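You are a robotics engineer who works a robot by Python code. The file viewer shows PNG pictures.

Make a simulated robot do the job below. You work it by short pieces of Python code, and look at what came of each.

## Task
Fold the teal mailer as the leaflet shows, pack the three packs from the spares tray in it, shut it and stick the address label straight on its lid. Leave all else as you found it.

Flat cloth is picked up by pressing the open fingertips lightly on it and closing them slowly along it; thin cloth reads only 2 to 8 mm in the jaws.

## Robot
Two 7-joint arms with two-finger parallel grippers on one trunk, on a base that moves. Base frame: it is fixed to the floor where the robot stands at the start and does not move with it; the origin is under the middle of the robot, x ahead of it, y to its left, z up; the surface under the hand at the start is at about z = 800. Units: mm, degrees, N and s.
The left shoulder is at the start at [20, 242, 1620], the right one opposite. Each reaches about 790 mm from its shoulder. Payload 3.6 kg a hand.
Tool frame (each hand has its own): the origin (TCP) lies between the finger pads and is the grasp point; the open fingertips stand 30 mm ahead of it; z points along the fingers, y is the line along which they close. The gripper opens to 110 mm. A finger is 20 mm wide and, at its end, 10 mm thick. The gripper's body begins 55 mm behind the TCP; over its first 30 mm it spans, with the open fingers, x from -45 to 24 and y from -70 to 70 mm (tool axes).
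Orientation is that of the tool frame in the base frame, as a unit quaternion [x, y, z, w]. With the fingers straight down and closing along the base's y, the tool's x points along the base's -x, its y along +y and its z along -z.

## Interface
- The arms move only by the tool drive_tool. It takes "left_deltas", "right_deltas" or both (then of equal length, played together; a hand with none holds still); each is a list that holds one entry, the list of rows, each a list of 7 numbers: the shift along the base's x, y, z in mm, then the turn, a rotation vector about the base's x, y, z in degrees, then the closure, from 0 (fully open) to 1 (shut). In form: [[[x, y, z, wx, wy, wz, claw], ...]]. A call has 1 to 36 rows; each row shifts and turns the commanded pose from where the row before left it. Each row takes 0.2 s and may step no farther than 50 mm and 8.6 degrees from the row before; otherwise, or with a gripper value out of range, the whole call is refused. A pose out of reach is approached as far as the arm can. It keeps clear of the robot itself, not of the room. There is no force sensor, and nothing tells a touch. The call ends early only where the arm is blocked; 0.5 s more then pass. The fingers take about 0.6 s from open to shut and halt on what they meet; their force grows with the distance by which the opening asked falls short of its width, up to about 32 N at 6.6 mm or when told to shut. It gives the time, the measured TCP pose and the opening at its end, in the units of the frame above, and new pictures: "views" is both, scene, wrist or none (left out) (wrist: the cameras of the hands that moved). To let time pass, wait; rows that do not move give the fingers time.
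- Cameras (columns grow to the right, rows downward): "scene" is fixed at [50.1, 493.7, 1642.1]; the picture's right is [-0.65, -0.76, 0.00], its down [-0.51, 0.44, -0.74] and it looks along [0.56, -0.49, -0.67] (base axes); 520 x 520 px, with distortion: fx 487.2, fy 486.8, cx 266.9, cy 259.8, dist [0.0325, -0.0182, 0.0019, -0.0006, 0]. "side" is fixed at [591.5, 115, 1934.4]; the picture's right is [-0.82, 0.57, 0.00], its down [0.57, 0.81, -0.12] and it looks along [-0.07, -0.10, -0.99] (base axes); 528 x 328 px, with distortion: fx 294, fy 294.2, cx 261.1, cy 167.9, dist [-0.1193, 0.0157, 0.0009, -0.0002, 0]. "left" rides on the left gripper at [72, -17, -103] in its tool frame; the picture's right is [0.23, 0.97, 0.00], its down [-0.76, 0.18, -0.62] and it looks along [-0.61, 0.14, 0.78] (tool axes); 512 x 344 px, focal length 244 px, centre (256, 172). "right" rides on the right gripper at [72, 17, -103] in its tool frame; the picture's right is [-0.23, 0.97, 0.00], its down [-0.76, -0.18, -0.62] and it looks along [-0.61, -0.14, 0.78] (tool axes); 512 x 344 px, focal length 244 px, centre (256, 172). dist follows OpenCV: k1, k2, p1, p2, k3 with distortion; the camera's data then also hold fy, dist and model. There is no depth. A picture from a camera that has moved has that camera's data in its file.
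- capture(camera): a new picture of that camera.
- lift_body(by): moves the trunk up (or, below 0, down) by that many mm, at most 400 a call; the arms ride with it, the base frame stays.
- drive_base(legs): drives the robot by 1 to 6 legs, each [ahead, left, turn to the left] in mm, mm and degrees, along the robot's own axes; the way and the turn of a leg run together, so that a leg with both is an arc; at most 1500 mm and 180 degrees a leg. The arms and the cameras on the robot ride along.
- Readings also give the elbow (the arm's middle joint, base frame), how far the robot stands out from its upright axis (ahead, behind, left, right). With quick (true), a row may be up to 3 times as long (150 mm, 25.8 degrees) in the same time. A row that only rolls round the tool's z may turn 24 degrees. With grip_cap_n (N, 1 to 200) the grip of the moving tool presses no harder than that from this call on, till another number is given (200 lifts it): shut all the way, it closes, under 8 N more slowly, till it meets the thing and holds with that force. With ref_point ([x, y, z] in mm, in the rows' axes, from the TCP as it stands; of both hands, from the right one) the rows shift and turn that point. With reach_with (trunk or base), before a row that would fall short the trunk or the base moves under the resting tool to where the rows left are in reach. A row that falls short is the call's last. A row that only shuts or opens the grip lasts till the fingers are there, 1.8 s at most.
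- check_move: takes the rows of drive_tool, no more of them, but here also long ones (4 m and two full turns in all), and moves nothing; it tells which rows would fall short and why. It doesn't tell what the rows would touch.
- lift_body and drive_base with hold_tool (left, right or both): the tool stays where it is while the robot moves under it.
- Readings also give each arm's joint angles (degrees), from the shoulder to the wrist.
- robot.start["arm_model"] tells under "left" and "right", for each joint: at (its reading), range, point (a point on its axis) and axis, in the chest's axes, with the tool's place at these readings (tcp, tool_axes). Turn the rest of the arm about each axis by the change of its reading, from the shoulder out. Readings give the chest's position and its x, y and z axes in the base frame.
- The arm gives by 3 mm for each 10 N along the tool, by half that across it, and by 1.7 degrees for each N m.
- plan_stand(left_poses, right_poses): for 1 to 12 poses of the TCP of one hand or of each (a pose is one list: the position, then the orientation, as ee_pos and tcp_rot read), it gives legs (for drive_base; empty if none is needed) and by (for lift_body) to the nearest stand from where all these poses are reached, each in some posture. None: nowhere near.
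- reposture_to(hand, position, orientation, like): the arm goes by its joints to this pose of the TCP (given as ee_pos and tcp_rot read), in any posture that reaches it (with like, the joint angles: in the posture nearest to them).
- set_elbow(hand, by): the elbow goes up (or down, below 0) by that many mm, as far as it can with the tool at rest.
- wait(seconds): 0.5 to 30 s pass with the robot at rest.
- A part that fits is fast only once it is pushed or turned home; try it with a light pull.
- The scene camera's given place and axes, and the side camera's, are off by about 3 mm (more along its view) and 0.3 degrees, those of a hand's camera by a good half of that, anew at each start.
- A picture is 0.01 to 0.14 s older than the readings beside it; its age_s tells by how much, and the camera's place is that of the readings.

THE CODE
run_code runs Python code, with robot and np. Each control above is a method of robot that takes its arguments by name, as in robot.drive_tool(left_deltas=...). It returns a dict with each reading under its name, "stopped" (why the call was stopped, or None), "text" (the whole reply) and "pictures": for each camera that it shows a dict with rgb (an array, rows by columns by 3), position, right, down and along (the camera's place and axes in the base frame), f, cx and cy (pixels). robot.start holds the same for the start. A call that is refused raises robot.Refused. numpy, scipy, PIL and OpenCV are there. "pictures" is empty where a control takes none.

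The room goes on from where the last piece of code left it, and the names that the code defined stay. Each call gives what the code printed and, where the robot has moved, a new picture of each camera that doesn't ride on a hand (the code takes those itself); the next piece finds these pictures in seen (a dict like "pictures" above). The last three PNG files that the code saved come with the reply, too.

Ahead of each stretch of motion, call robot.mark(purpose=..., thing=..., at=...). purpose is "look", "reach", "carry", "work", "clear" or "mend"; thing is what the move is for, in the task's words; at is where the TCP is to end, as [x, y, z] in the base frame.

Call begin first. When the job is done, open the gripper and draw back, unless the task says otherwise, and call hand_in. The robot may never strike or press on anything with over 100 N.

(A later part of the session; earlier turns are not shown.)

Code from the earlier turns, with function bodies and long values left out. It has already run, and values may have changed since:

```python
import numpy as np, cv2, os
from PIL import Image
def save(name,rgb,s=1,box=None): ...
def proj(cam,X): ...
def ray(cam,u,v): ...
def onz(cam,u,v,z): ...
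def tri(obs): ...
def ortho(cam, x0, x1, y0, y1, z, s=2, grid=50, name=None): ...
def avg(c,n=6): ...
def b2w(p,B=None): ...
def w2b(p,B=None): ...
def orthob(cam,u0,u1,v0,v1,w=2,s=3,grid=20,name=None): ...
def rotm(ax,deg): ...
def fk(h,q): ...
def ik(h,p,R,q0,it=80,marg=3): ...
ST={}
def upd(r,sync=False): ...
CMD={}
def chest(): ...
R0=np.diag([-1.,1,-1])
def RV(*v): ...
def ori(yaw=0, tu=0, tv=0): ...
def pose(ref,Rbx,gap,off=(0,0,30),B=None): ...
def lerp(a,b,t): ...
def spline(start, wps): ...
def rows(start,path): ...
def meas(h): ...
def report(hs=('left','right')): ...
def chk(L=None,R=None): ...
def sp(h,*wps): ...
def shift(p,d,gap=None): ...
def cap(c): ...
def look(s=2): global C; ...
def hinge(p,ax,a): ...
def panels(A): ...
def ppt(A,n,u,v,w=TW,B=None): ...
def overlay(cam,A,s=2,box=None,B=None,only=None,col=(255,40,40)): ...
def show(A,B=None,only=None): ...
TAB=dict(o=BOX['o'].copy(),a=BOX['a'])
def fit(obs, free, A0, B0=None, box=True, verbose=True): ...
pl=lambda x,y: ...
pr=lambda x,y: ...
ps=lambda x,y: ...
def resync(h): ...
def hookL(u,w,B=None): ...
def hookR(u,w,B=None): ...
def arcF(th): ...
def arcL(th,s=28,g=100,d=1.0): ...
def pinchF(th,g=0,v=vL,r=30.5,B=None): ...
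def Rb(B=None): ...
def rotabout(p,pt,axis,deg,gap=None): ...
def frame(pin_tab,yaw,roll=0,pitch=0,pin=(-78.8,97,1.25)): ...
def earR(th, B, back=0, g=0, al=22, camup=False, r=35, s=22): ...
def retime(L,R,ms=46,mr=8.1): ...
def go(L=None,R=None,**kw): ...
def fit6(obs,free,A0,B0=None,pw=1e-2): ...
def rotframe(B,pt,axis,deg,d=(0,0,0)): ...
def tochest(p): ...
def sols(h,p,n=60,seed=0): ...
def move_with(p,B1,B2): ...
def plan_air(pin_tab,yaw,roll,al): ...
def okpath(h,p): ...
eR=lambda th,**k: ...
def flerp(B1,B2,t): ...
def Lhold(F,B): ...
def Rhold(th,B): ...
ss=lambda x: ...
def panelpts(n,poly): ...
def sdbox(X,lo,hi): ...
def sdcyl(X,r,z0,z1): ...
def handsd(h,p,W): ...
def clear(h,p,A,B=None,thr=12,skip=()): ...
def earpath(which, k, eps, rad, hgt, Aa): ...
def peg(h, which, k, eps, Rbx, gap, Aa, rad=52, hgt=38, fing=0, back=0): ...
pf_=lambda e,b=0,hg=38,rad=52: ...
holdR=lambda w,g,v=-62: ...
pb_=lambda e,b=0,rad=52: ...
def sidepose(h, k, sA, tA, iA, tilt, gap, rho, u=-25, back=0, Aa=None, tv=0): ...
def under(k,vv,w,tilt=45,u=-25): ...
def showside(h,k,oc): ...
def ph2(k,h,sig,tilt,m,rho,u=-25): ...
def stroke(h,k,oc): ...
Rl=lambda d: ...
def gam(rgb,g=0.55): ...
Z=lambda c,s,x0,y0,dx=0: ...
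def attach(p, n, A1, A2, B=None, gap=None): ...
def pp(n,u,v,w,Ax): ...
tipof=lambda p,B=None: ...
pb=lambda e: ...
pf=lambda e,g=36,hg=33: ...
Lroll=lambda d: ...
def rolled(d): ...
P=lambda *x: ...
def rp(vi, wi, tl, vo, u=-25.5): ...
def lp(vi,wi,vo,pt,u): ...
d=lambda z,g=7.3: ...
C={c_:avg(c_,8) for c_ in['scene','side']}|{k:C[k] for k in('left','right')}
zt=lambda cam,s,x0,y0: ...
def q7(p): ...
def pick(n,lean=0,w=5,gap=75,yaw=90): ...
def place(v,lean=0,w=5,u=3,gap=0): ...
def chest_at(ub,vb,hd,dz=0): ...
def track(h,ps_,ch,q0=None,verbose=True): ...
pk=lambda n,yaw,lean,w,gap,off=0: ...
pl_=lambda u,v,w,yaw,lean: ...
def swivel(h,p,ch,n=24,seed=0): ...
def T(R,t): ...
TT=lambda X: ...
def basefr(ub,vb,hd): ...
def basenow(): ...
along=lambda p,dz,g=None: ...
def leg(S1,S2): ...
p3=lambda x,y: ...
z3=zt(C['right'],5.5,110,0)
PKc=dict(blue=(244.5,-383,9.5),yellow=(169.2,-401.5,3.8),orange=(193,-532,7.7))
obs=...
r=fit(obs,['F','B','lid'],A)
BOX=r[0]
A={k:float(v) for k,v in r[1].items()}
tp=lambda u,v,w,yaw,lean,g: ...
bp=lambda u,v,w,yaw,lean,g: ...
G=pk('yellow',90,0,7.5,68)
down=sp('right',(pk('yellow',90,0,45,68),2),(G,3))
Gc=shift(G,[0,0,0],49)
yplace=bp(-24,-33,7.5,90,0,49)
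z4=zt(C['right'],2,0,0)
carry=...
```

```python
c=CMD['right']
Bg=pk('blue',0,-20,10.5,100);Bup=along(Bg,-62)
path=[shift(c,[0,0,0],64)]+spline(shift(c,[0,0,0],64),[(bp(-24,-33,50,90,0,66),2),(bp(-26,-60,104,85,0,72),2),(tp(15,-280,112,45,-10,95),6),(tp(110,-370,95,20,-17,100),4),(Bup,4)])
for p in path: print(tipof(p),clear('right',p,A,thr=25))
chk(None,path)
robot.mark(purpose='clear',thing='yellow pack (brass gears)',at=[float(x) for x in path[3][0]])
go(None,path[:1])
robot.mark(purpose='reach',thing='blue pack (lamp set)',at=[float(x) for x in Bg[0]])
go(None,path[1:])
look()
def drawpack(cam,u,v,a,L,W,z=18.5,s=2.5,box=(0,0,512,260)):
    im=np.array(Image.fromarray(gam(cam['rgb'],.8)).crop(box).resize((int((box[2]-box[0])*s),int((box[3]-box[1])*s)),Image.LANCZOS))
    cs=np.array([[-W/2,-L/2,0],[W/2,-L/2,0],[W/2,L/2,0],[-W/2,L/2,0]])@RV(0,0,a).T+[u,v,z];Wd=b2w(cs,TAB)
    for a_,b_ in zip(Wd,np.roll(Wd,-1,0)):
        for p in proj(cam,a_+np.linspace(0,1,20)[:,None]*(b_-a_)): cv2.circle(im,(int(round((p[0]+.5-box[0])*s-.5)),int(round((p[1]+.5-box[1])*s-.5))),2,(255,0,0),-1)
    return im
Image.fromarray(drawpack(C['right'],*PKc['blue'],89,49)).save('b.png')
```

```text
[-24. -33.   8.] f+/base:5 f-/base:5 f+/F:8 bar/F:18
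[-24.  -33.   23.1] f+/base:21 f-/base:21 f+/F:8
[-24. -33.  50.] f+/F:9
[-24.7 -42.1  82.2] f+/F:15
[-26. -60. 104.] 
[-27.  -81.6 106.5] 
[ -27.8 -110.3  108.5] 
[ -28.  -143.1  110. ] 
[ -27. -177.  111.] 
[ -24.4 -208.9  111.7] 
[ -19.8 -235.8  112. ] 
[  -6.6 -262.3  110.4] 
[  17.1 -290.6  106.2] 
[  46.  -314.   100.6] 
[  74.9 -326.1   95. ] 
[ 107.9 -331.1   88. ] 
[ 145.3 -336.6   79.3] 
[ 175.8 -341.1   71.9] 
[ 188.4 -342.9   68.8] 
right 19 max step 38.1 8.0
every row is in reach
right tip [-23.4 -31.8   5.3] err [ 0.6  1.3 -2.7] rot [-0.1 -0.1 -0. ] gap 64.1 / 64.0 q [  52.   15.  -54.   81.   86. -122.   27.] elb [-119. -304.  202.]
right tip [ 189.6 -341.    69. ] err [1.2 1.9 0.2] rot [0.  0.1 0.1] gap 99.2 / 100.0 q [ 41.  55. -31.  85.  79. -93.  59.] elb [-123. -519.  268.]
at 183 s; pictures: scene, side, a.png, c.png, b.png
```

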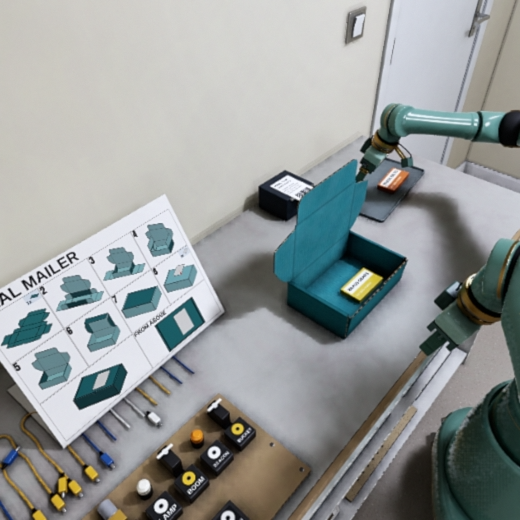

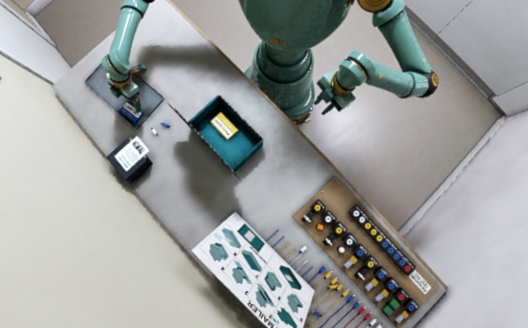

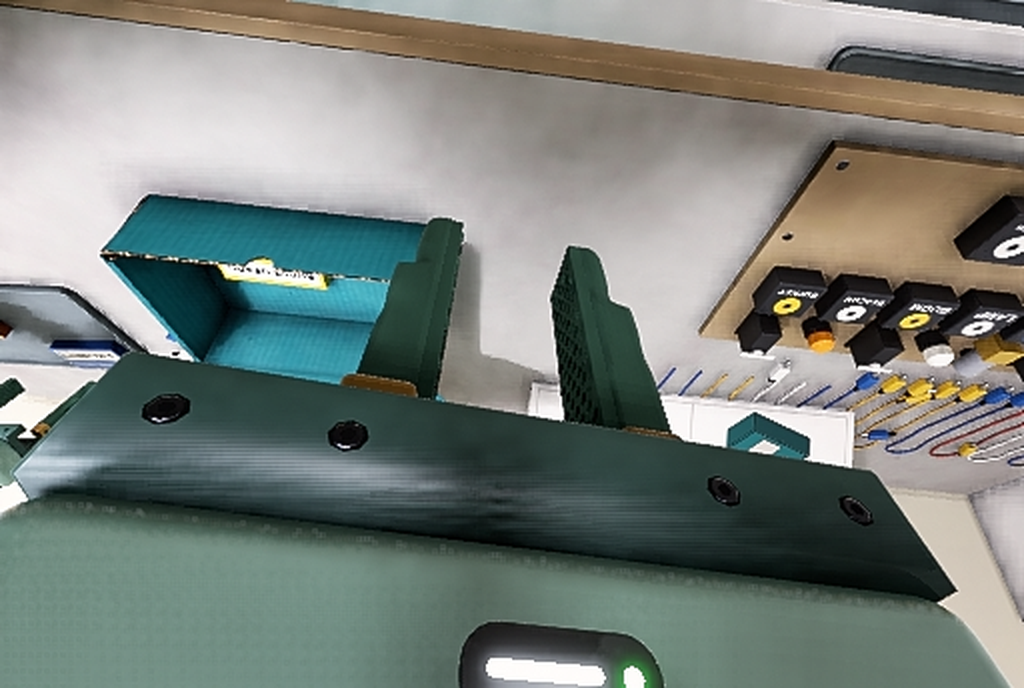

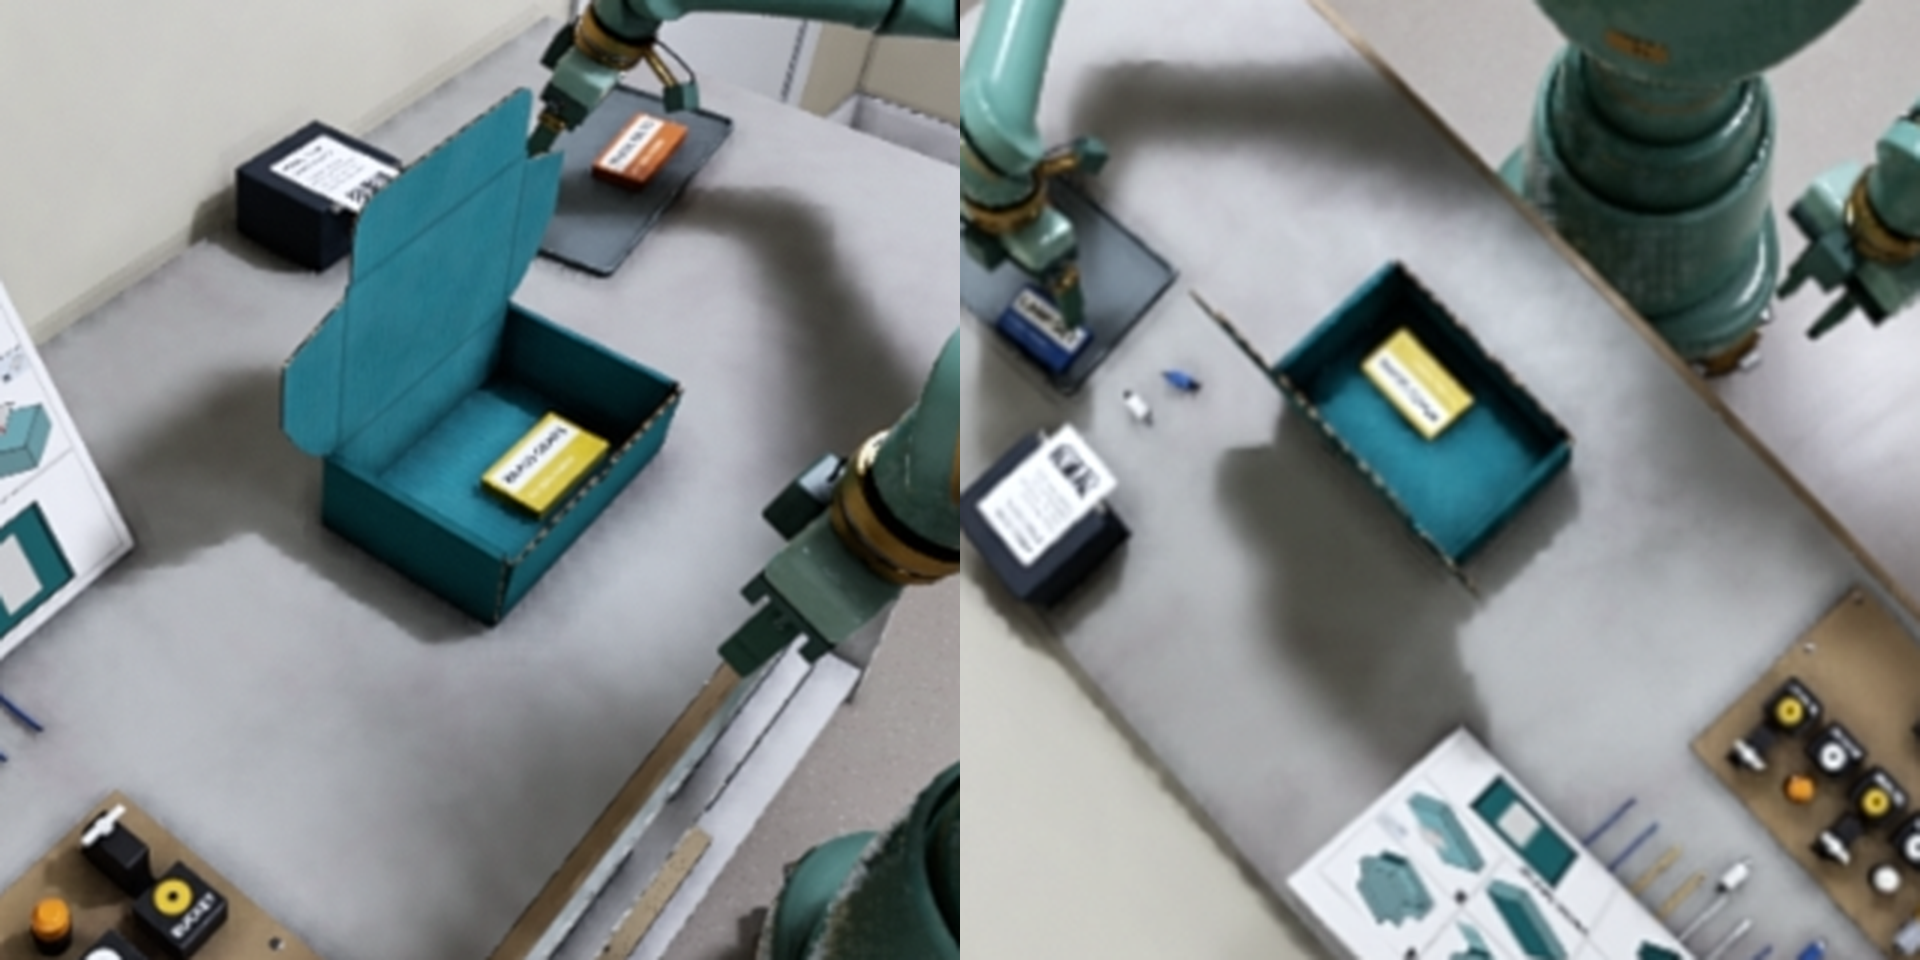

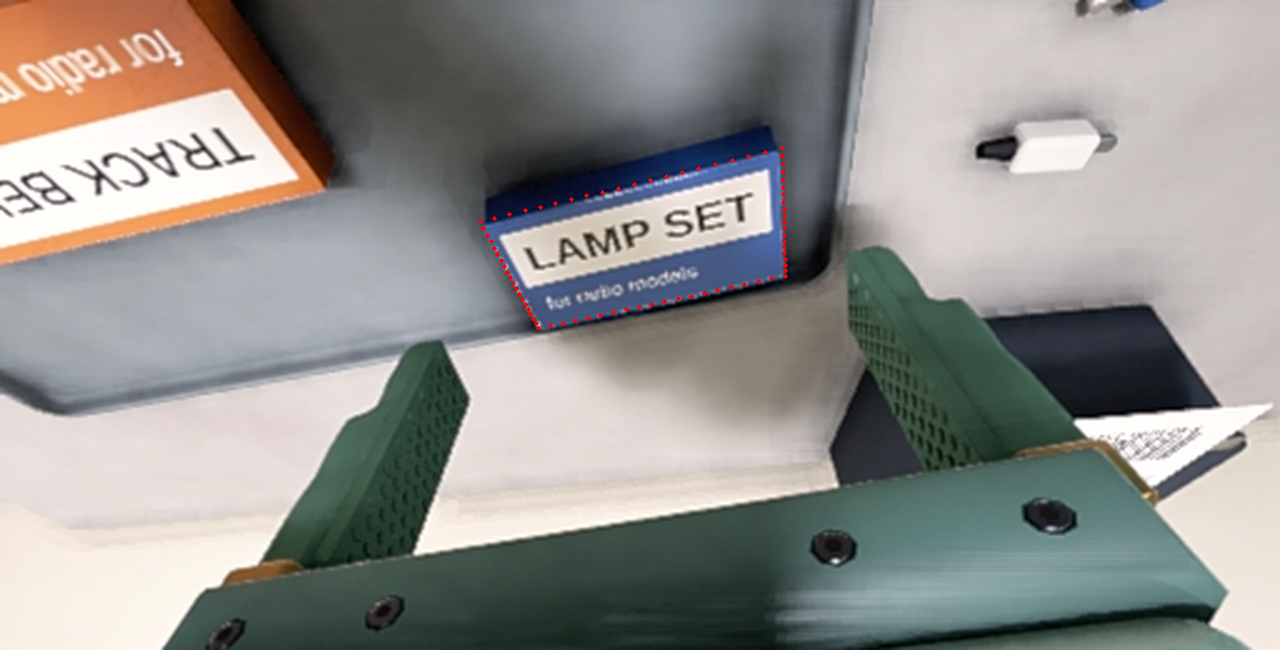

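```python
CB=C['right']
oc=[-0.8,-1.5,0.3]
g=shift(Bg,oc);gc=shift(g,[0,0,0],83)
robot.mark(purpose='reach',thing='blue pack (lamp set)',at=[float(x) for x in g[0]])
go(None,sp('right',(g,4))+[gc])
print(ST['right_finger_gap'])
bplace=bp(39,-34,12,0,-20,83)
carry=spline(gc,[(shift(gc,[-8,0,42]),2),(tp(120,-365,98,5,-20,83),4),(tp(30,-275,112,0,-20,83),3),(bp(0,-70,108,0,-20,83),4),(bp(28,-36,75,0,-20,83),2),(bp(38.5,-34,20,0,-20,83),2),(bplace,1)])
for p in carry: print(tipof(p),clear('right',p,A,thr=25))
chk(None,carry)
if 86<ST['right_finger_gap']<92:
    robot.mark(purpose='carry',thing='blue pack (lamp set) into the mailer',at=[float(x) for x in bplace[0]])
    go(None,carry)
look();show(A)
```

```text
right tip [ 208.8 -343.2   12.5] err [ 0.4 -2.3  1.7] rot [0.  0.2 0.1] gap 87.6 / 83.0 q [ 42.  49. -32.  72.  71. -83.  49.] elb [-121. -491.  244.]
87.6
[ 206.1 -341.2   28. ] 
[ 200.5 -341.    52.8] 
[ 184.7 -338.5   67.2] 
[ 155.  -333.7   79.8] 
[ 119.2 -327.5   90.1] 
[  84.9 -321.1   98. ] 
[  48.7 -302.   104.5] 
[  13.3 -267.   109.8] 
[  -4.8 -230.8  112. ] 
[  -6.9 -192.3  111.8] 
[  -6.1 -146.6  111. ] 
[  -3.5 -102.8  109.8] 
[  0. -70. 108.] 
[ 13.  -47.4  96.1] f-/tR:24 f-/iR:24
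[ 28. -36.  75.] 
[ 34.9 -34.5  45.3] f-/eBR:24 f-/tR:23 f-/iR:23
[ 38.5 -34.   20. ] f+/base:14 f-/base:14 f-/eBR:24 bar/sR:25 f-/tR:23 bar/tR:20 f-/iR:23 bar/iR:20
[ 39. -34.  12.] f+/base:6 f-/base:6 cam/F:21 bar/eFR:23 f-/eBR:24 bar/sR:20 f-/tR:23 bar/tR:14 f-/iR:23 bar/iR:14
right 18 max step 50.4 2.1
every row is in reach
right tip [ 39.  -33.2  10.7] err [-0.1  0.7 -1.3] rot [ 0.  -0.1  0.2] gap 87.7 / 83.0 q [  53.   17.  -59.   83.   63. -112.  114.] elb [-111. -316.  206.]
at 190 s; pictures: scene, side, a.png, b.png, c.png
```

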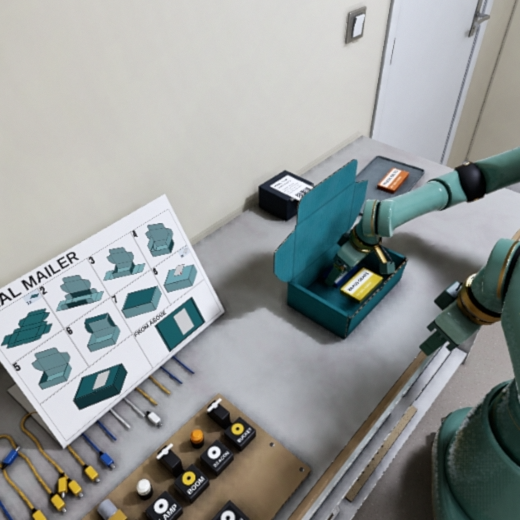

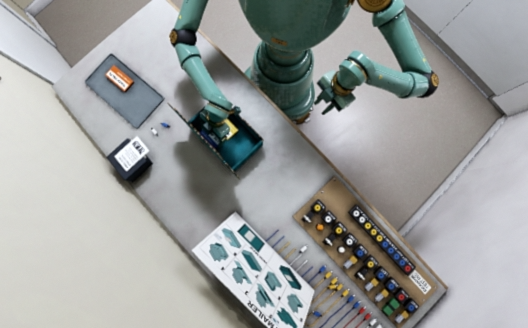

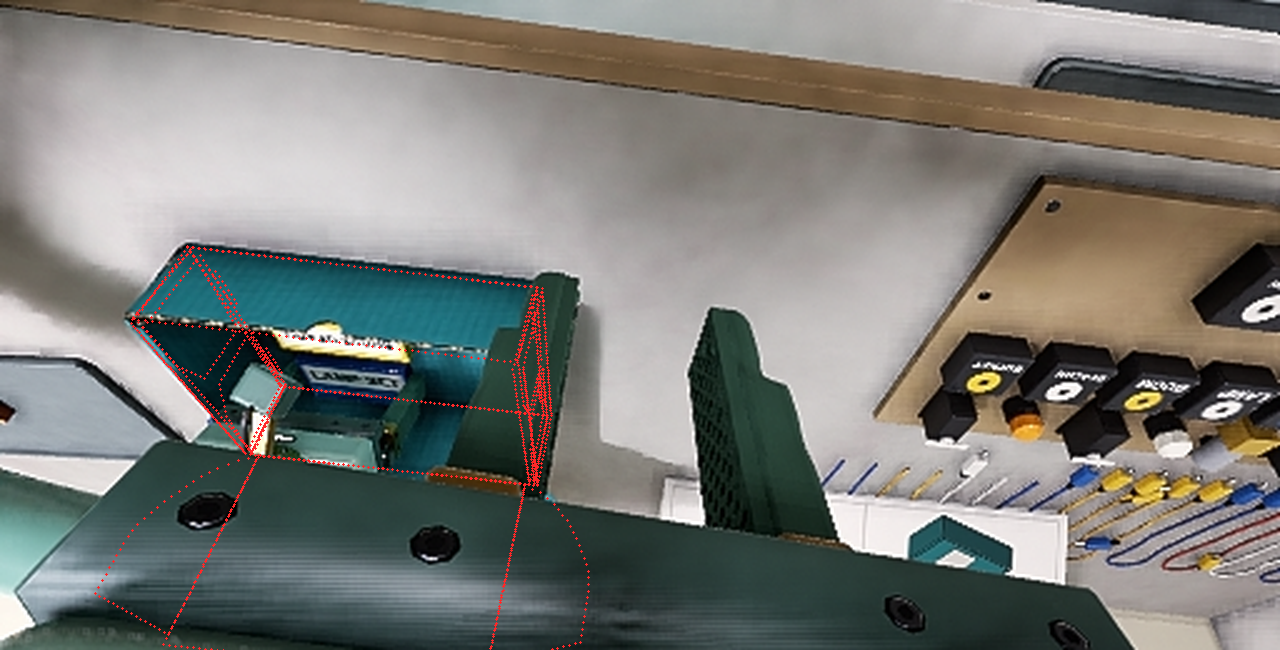

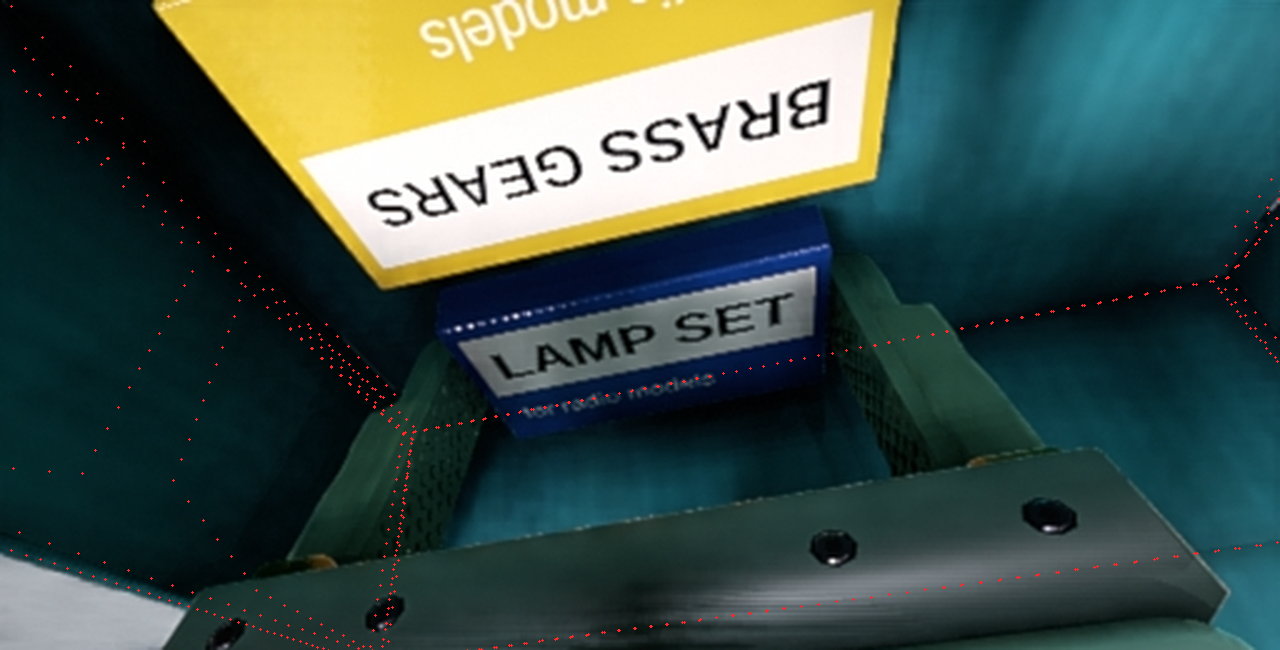

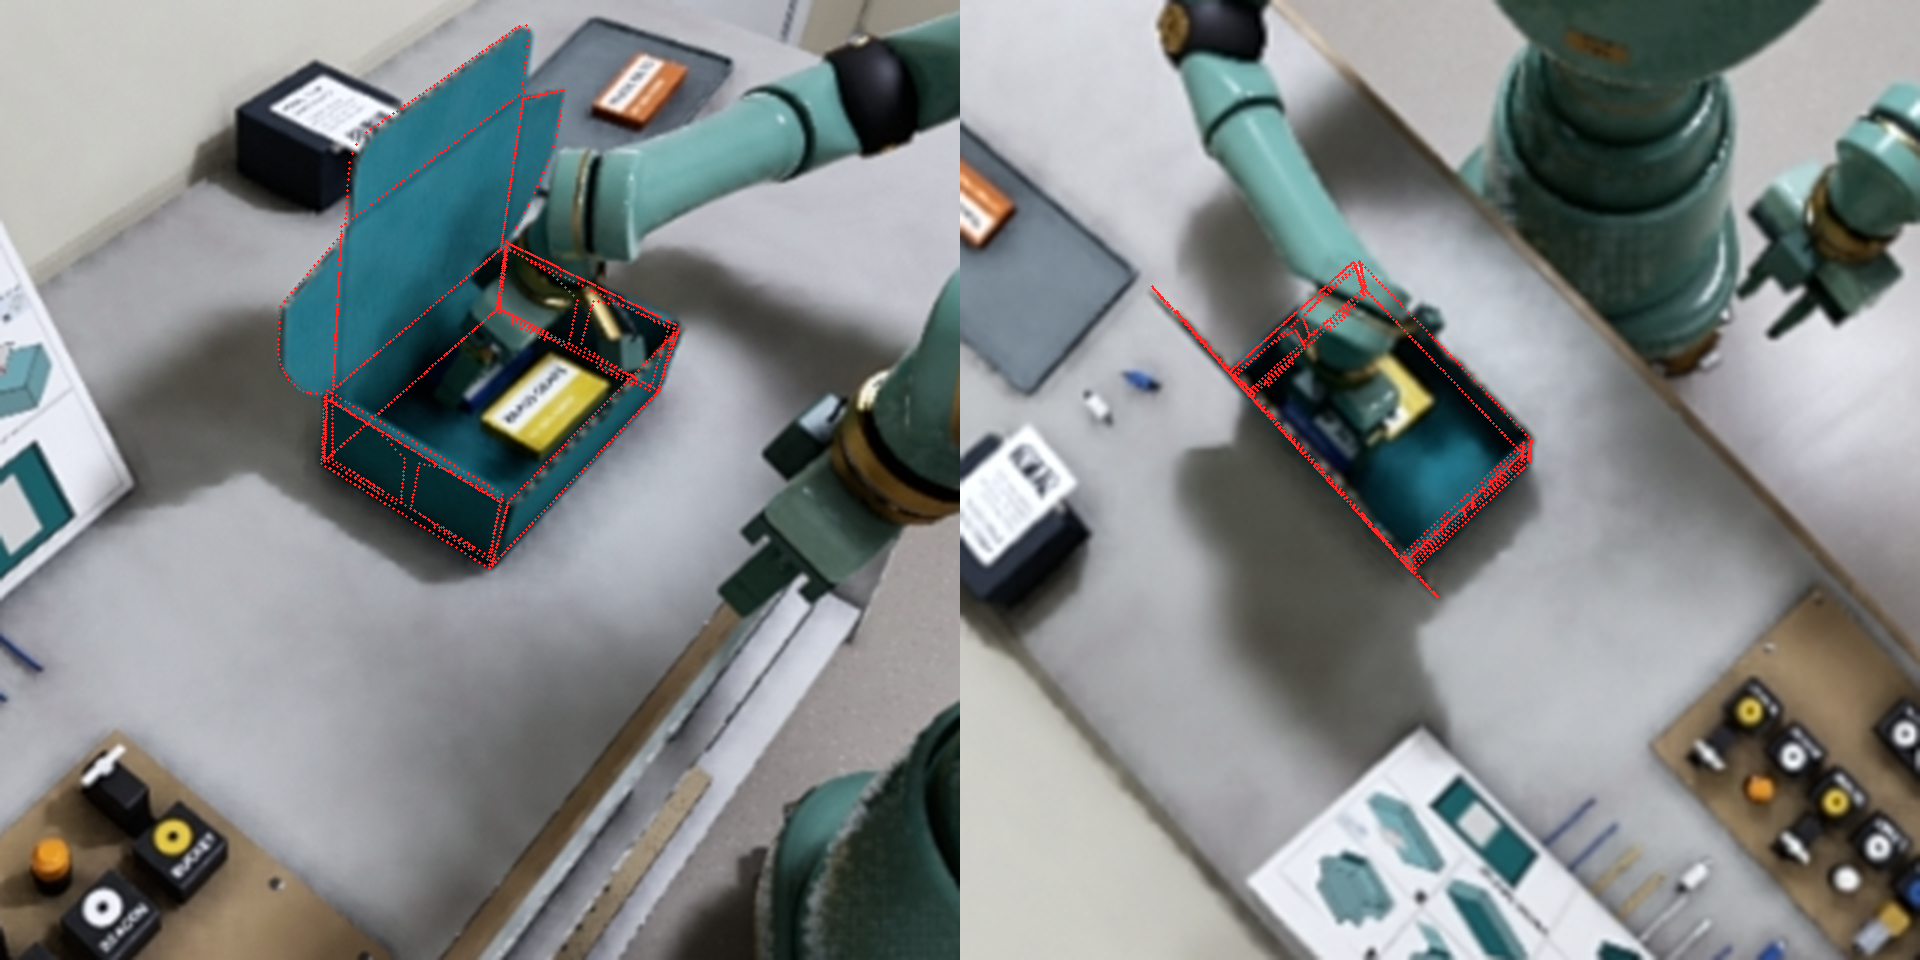

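```python
c=CMD['right'];co=shift(c,[0,0,0],98)
PKc['orange']=(191,-529,7.7)
Og=pk('orange',90,-8,8.5,70,10);Oup=along(Og,-60)
path=[co]+spline(co,[(along(co,-45),2),(bp(0,-55,106,2,-19,95),2),(tp(25,-280,114,30,-14,80),6),(tp(110,-460,100,70,-10,72),5),(Oup,4)])
for p in path: print(tipof(p),clear('right',p,A,thr=20))
chk(None,path)
robot.mark(purpose='clear',thing='blue pack (lamp set)',at=[float(x) for x in path[3][0]])
go(None,path[:1])
robot.mark(purpose='reach',thing='orange pack (track belts)',at=[float(x) for x in Og[0]])
go(None,path[1:])
look()
Image.fromarray(drawpack(C['right'],*PKc['orange'],119,54)).save('b.png')
```

```text
[ 39. -34.  12.] f+/base:6 f-/base:6 f-/eBR:17 bar/sR:20 f-/tR:16 bar/tR:14 f-/iR:16 bar/iR:14
[ 33.5 -33.8  27.3] f-/eBR:17 f-/tR:16 f-/iR:16
[ 23.6 -34.   54.3] f-/tR:16 f-/iR:16
[ 10.3 -40.7  85.2] f-/tR:17 f-/iR:17
[  0. -55. 106.] 
[ -2.5 -75.  108.8] 
[  -4.9 -101.8  111. ] 
[  -7.1 -133.3  112.5] 
[  -8.8 -167.6  113.5] 
[  -9.8 -202.4  113.9] 
[  -9.8 -235.8  114. ] 
[  -3.6 -270.7  113.2] 
[  11.3 -309.4  111. ] 
[  31.5 -348.7  107.9] 
[  53.7 -385.3  104.1] 
[  74.6 -416.1  100. ] 
[  98.4 -444.7   92.6] 
[ 125.8 -473.    81.9] 
[ 148.4 -494.8   72.1] 
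[ 157.8 -503.5   67.9] 
right 20 max step 45.0 9.1
every row is in reach
right tip [ 39.4 -33.2  11.1] err [ 0.4  0.8 -0.9] rot [ 0.  -0.1  0.2] gap 97.6 / 98.0 q [  53.   17.  -59.   83.   64. -112.  114.] elb [-111. -316.  206.]
right tip [ 155.  -505.1   68.2] err [-2.7 -1.6  0.3] rot [0.  0.2 0.3] gap 70.1 / 70.0 q [  38.   57.   -8.   59.  101. -119.  -52.] elb [-129. -540.  274.]
at 195 s; pictures: scene, side, a.png, c.png, b.png
```

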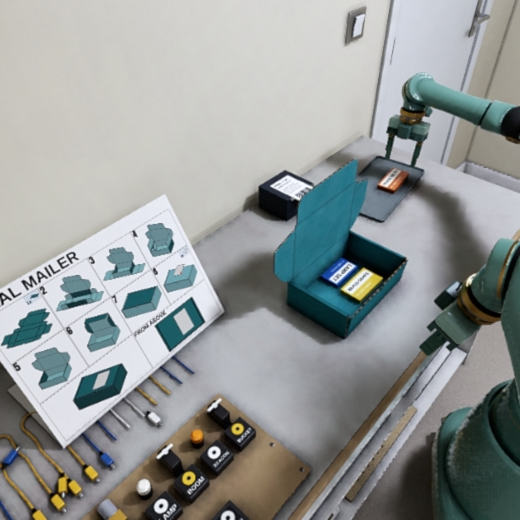

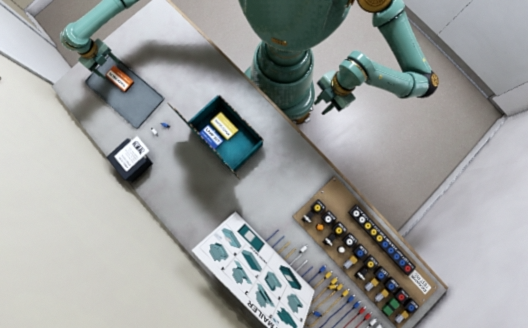

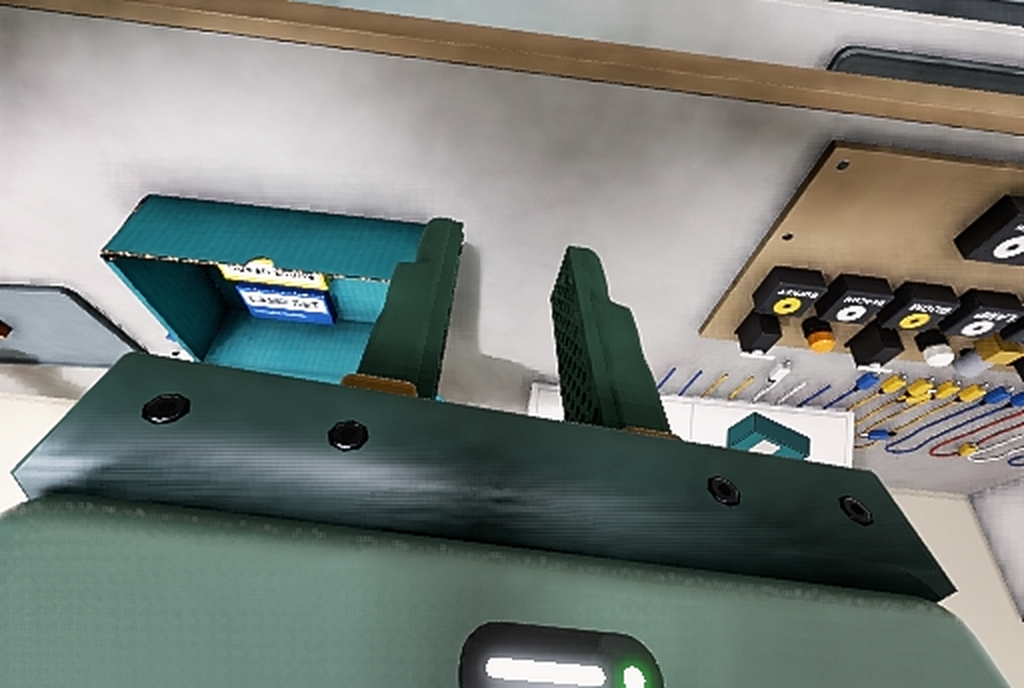

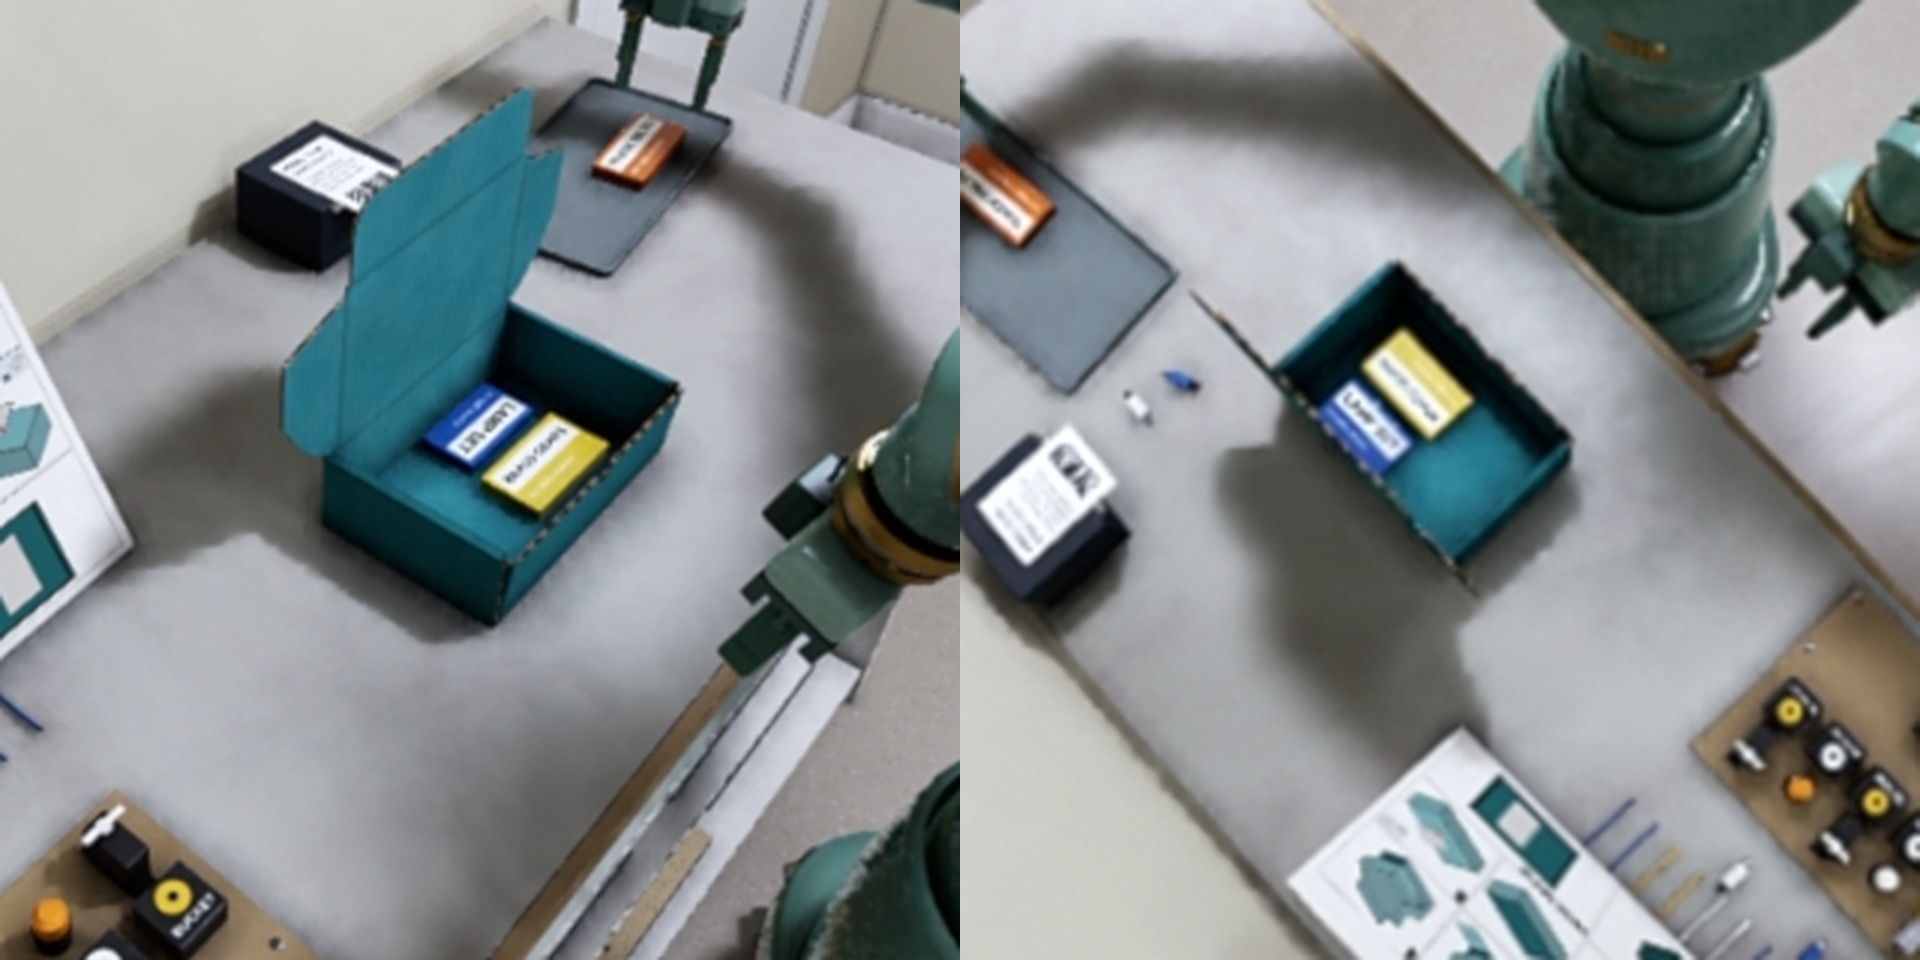

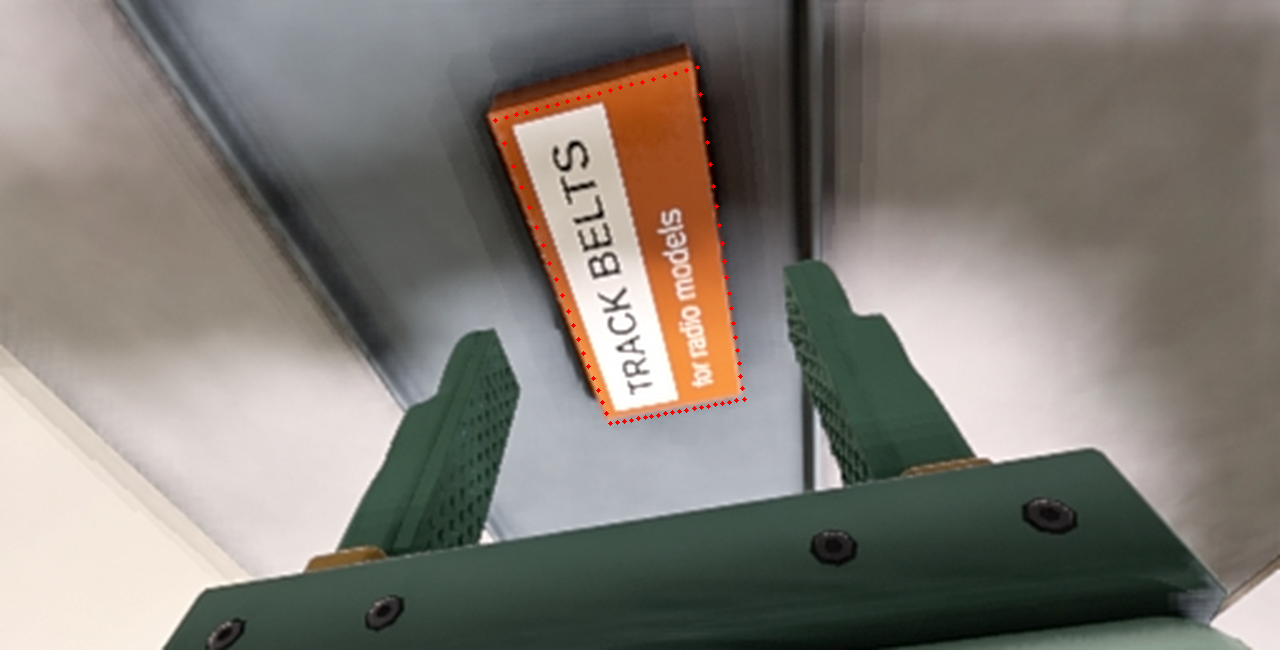

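```python
g=shift(Og,[3,-1.5,0]);gc=shift(g,[0,0,0],48.5)
go(None,sp('right',(g,4))+[gc])
print(ST['right_finger_gap'])
oplace=bp(-2,60,9.5,0,-8,48.5)
carry=spline(gc,[(shift(gc,[-4,4,42]),2),(tp(100,-450,98,65,-8,48.5),5),(tp(15,-280,112,22,-8,48.5),6),(bp(-16,-50,110,2,-8,48.5),5),(bp(-6,52,100,0,-8,48.5),3),(bp(-3,59.5,55,0,-8,48.5),2),(bp(-2,60,17,0,-8,48.5),2),(oplace,1)])
for p in carry: print(tipof(p),clear('right',p,A,thr=22))
chk(None,carry)
if 51<ST['right_finger_gap']<58:
    robot.mark(purpose='carry',thing='orange pack (track belts) into the mailer',at=[float(x) for x in oplace[0]])
    go(None,carry)
look();show(A)
```

```text
right tip [ 159.1 -497.4    8.7] err [-0.4 -0.8  0.2] rot [ 0.2  0.2 -0.1] gap 53.2 / 48.5 q [  39.   52.   -9.   50.   91. -108.  -61.] elb [-127. -513.  255.]
53.2
[ 158.5 -495.5   26. ] 
[ 155.7 -492.7   50.5] 
[ 146.7 -485.    63.7] 
[ 129.1 -469.9   75.3] 
[ 106.9 -450.1   85.2] 
[  84.  -427.9   92.8] 
[  64.6 -406.    98. ] 
[  47.4 -383.2  101.7] 
[  29.4 -357.1  105. ] 
[  12.2 -328.7  107.9] 
[  -2.8 -298.4  110.1] 
[ -14.  -267.2  111.5] 
[ -19.8 -235.8  112. ] 
[ -21.6 -202.   111.9] 
[ -21.8 -164.7  111.7] 
[ -20.7 -125.8  111.3] 
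[-18.6 -86.9 110.7] 
[-16. -50. 110.] 
[-12.4  -9.3 108.4] 
[ -8.4  30.5 105.1] 
[ -6.  52. 100.] 
[-4.4 57.3 81.1] 
[-3.  59.5 55. ] f+/eFL:22 f+/sL:22 f+/tL:15 f+/iL:15
[-2.3 59.9 33.4] f+/eFL:18 f+/eBL:18 f+/sL:21 f+/tL:15 f+/iL:15
[-2. 60. 17.] f+/base:13 f-/base:13 f+/eFL:18 f+/eBL:18 f+/sL:21 f+/tL:15 bar/tL:22 f+/iL:15 bar/iL:22
[-2.  60.   9.5] f+/base:6 f-/base:6 f+/eFL:18 bar/eFL:18 f+/eBL:18 f+/sL:21 bar/sL:15 f+/tL:15 bar/tL:14 f+/iL:15 bar/iL:14
right 26 max step 41.0 8.7
every row is in reach
right tip [-0.8 59.4  7.8] err [ 1.1 -0.7 -1.7] rot [ 0.2 -0.1  0.2] gap 53.2 / 48.5 q [  61.   -0.  -60.   58.   72. -109.  109.] elb [-124. -216.  238.]
at 204 s; pictures: scene, side, a.png, b.png, c.png
```

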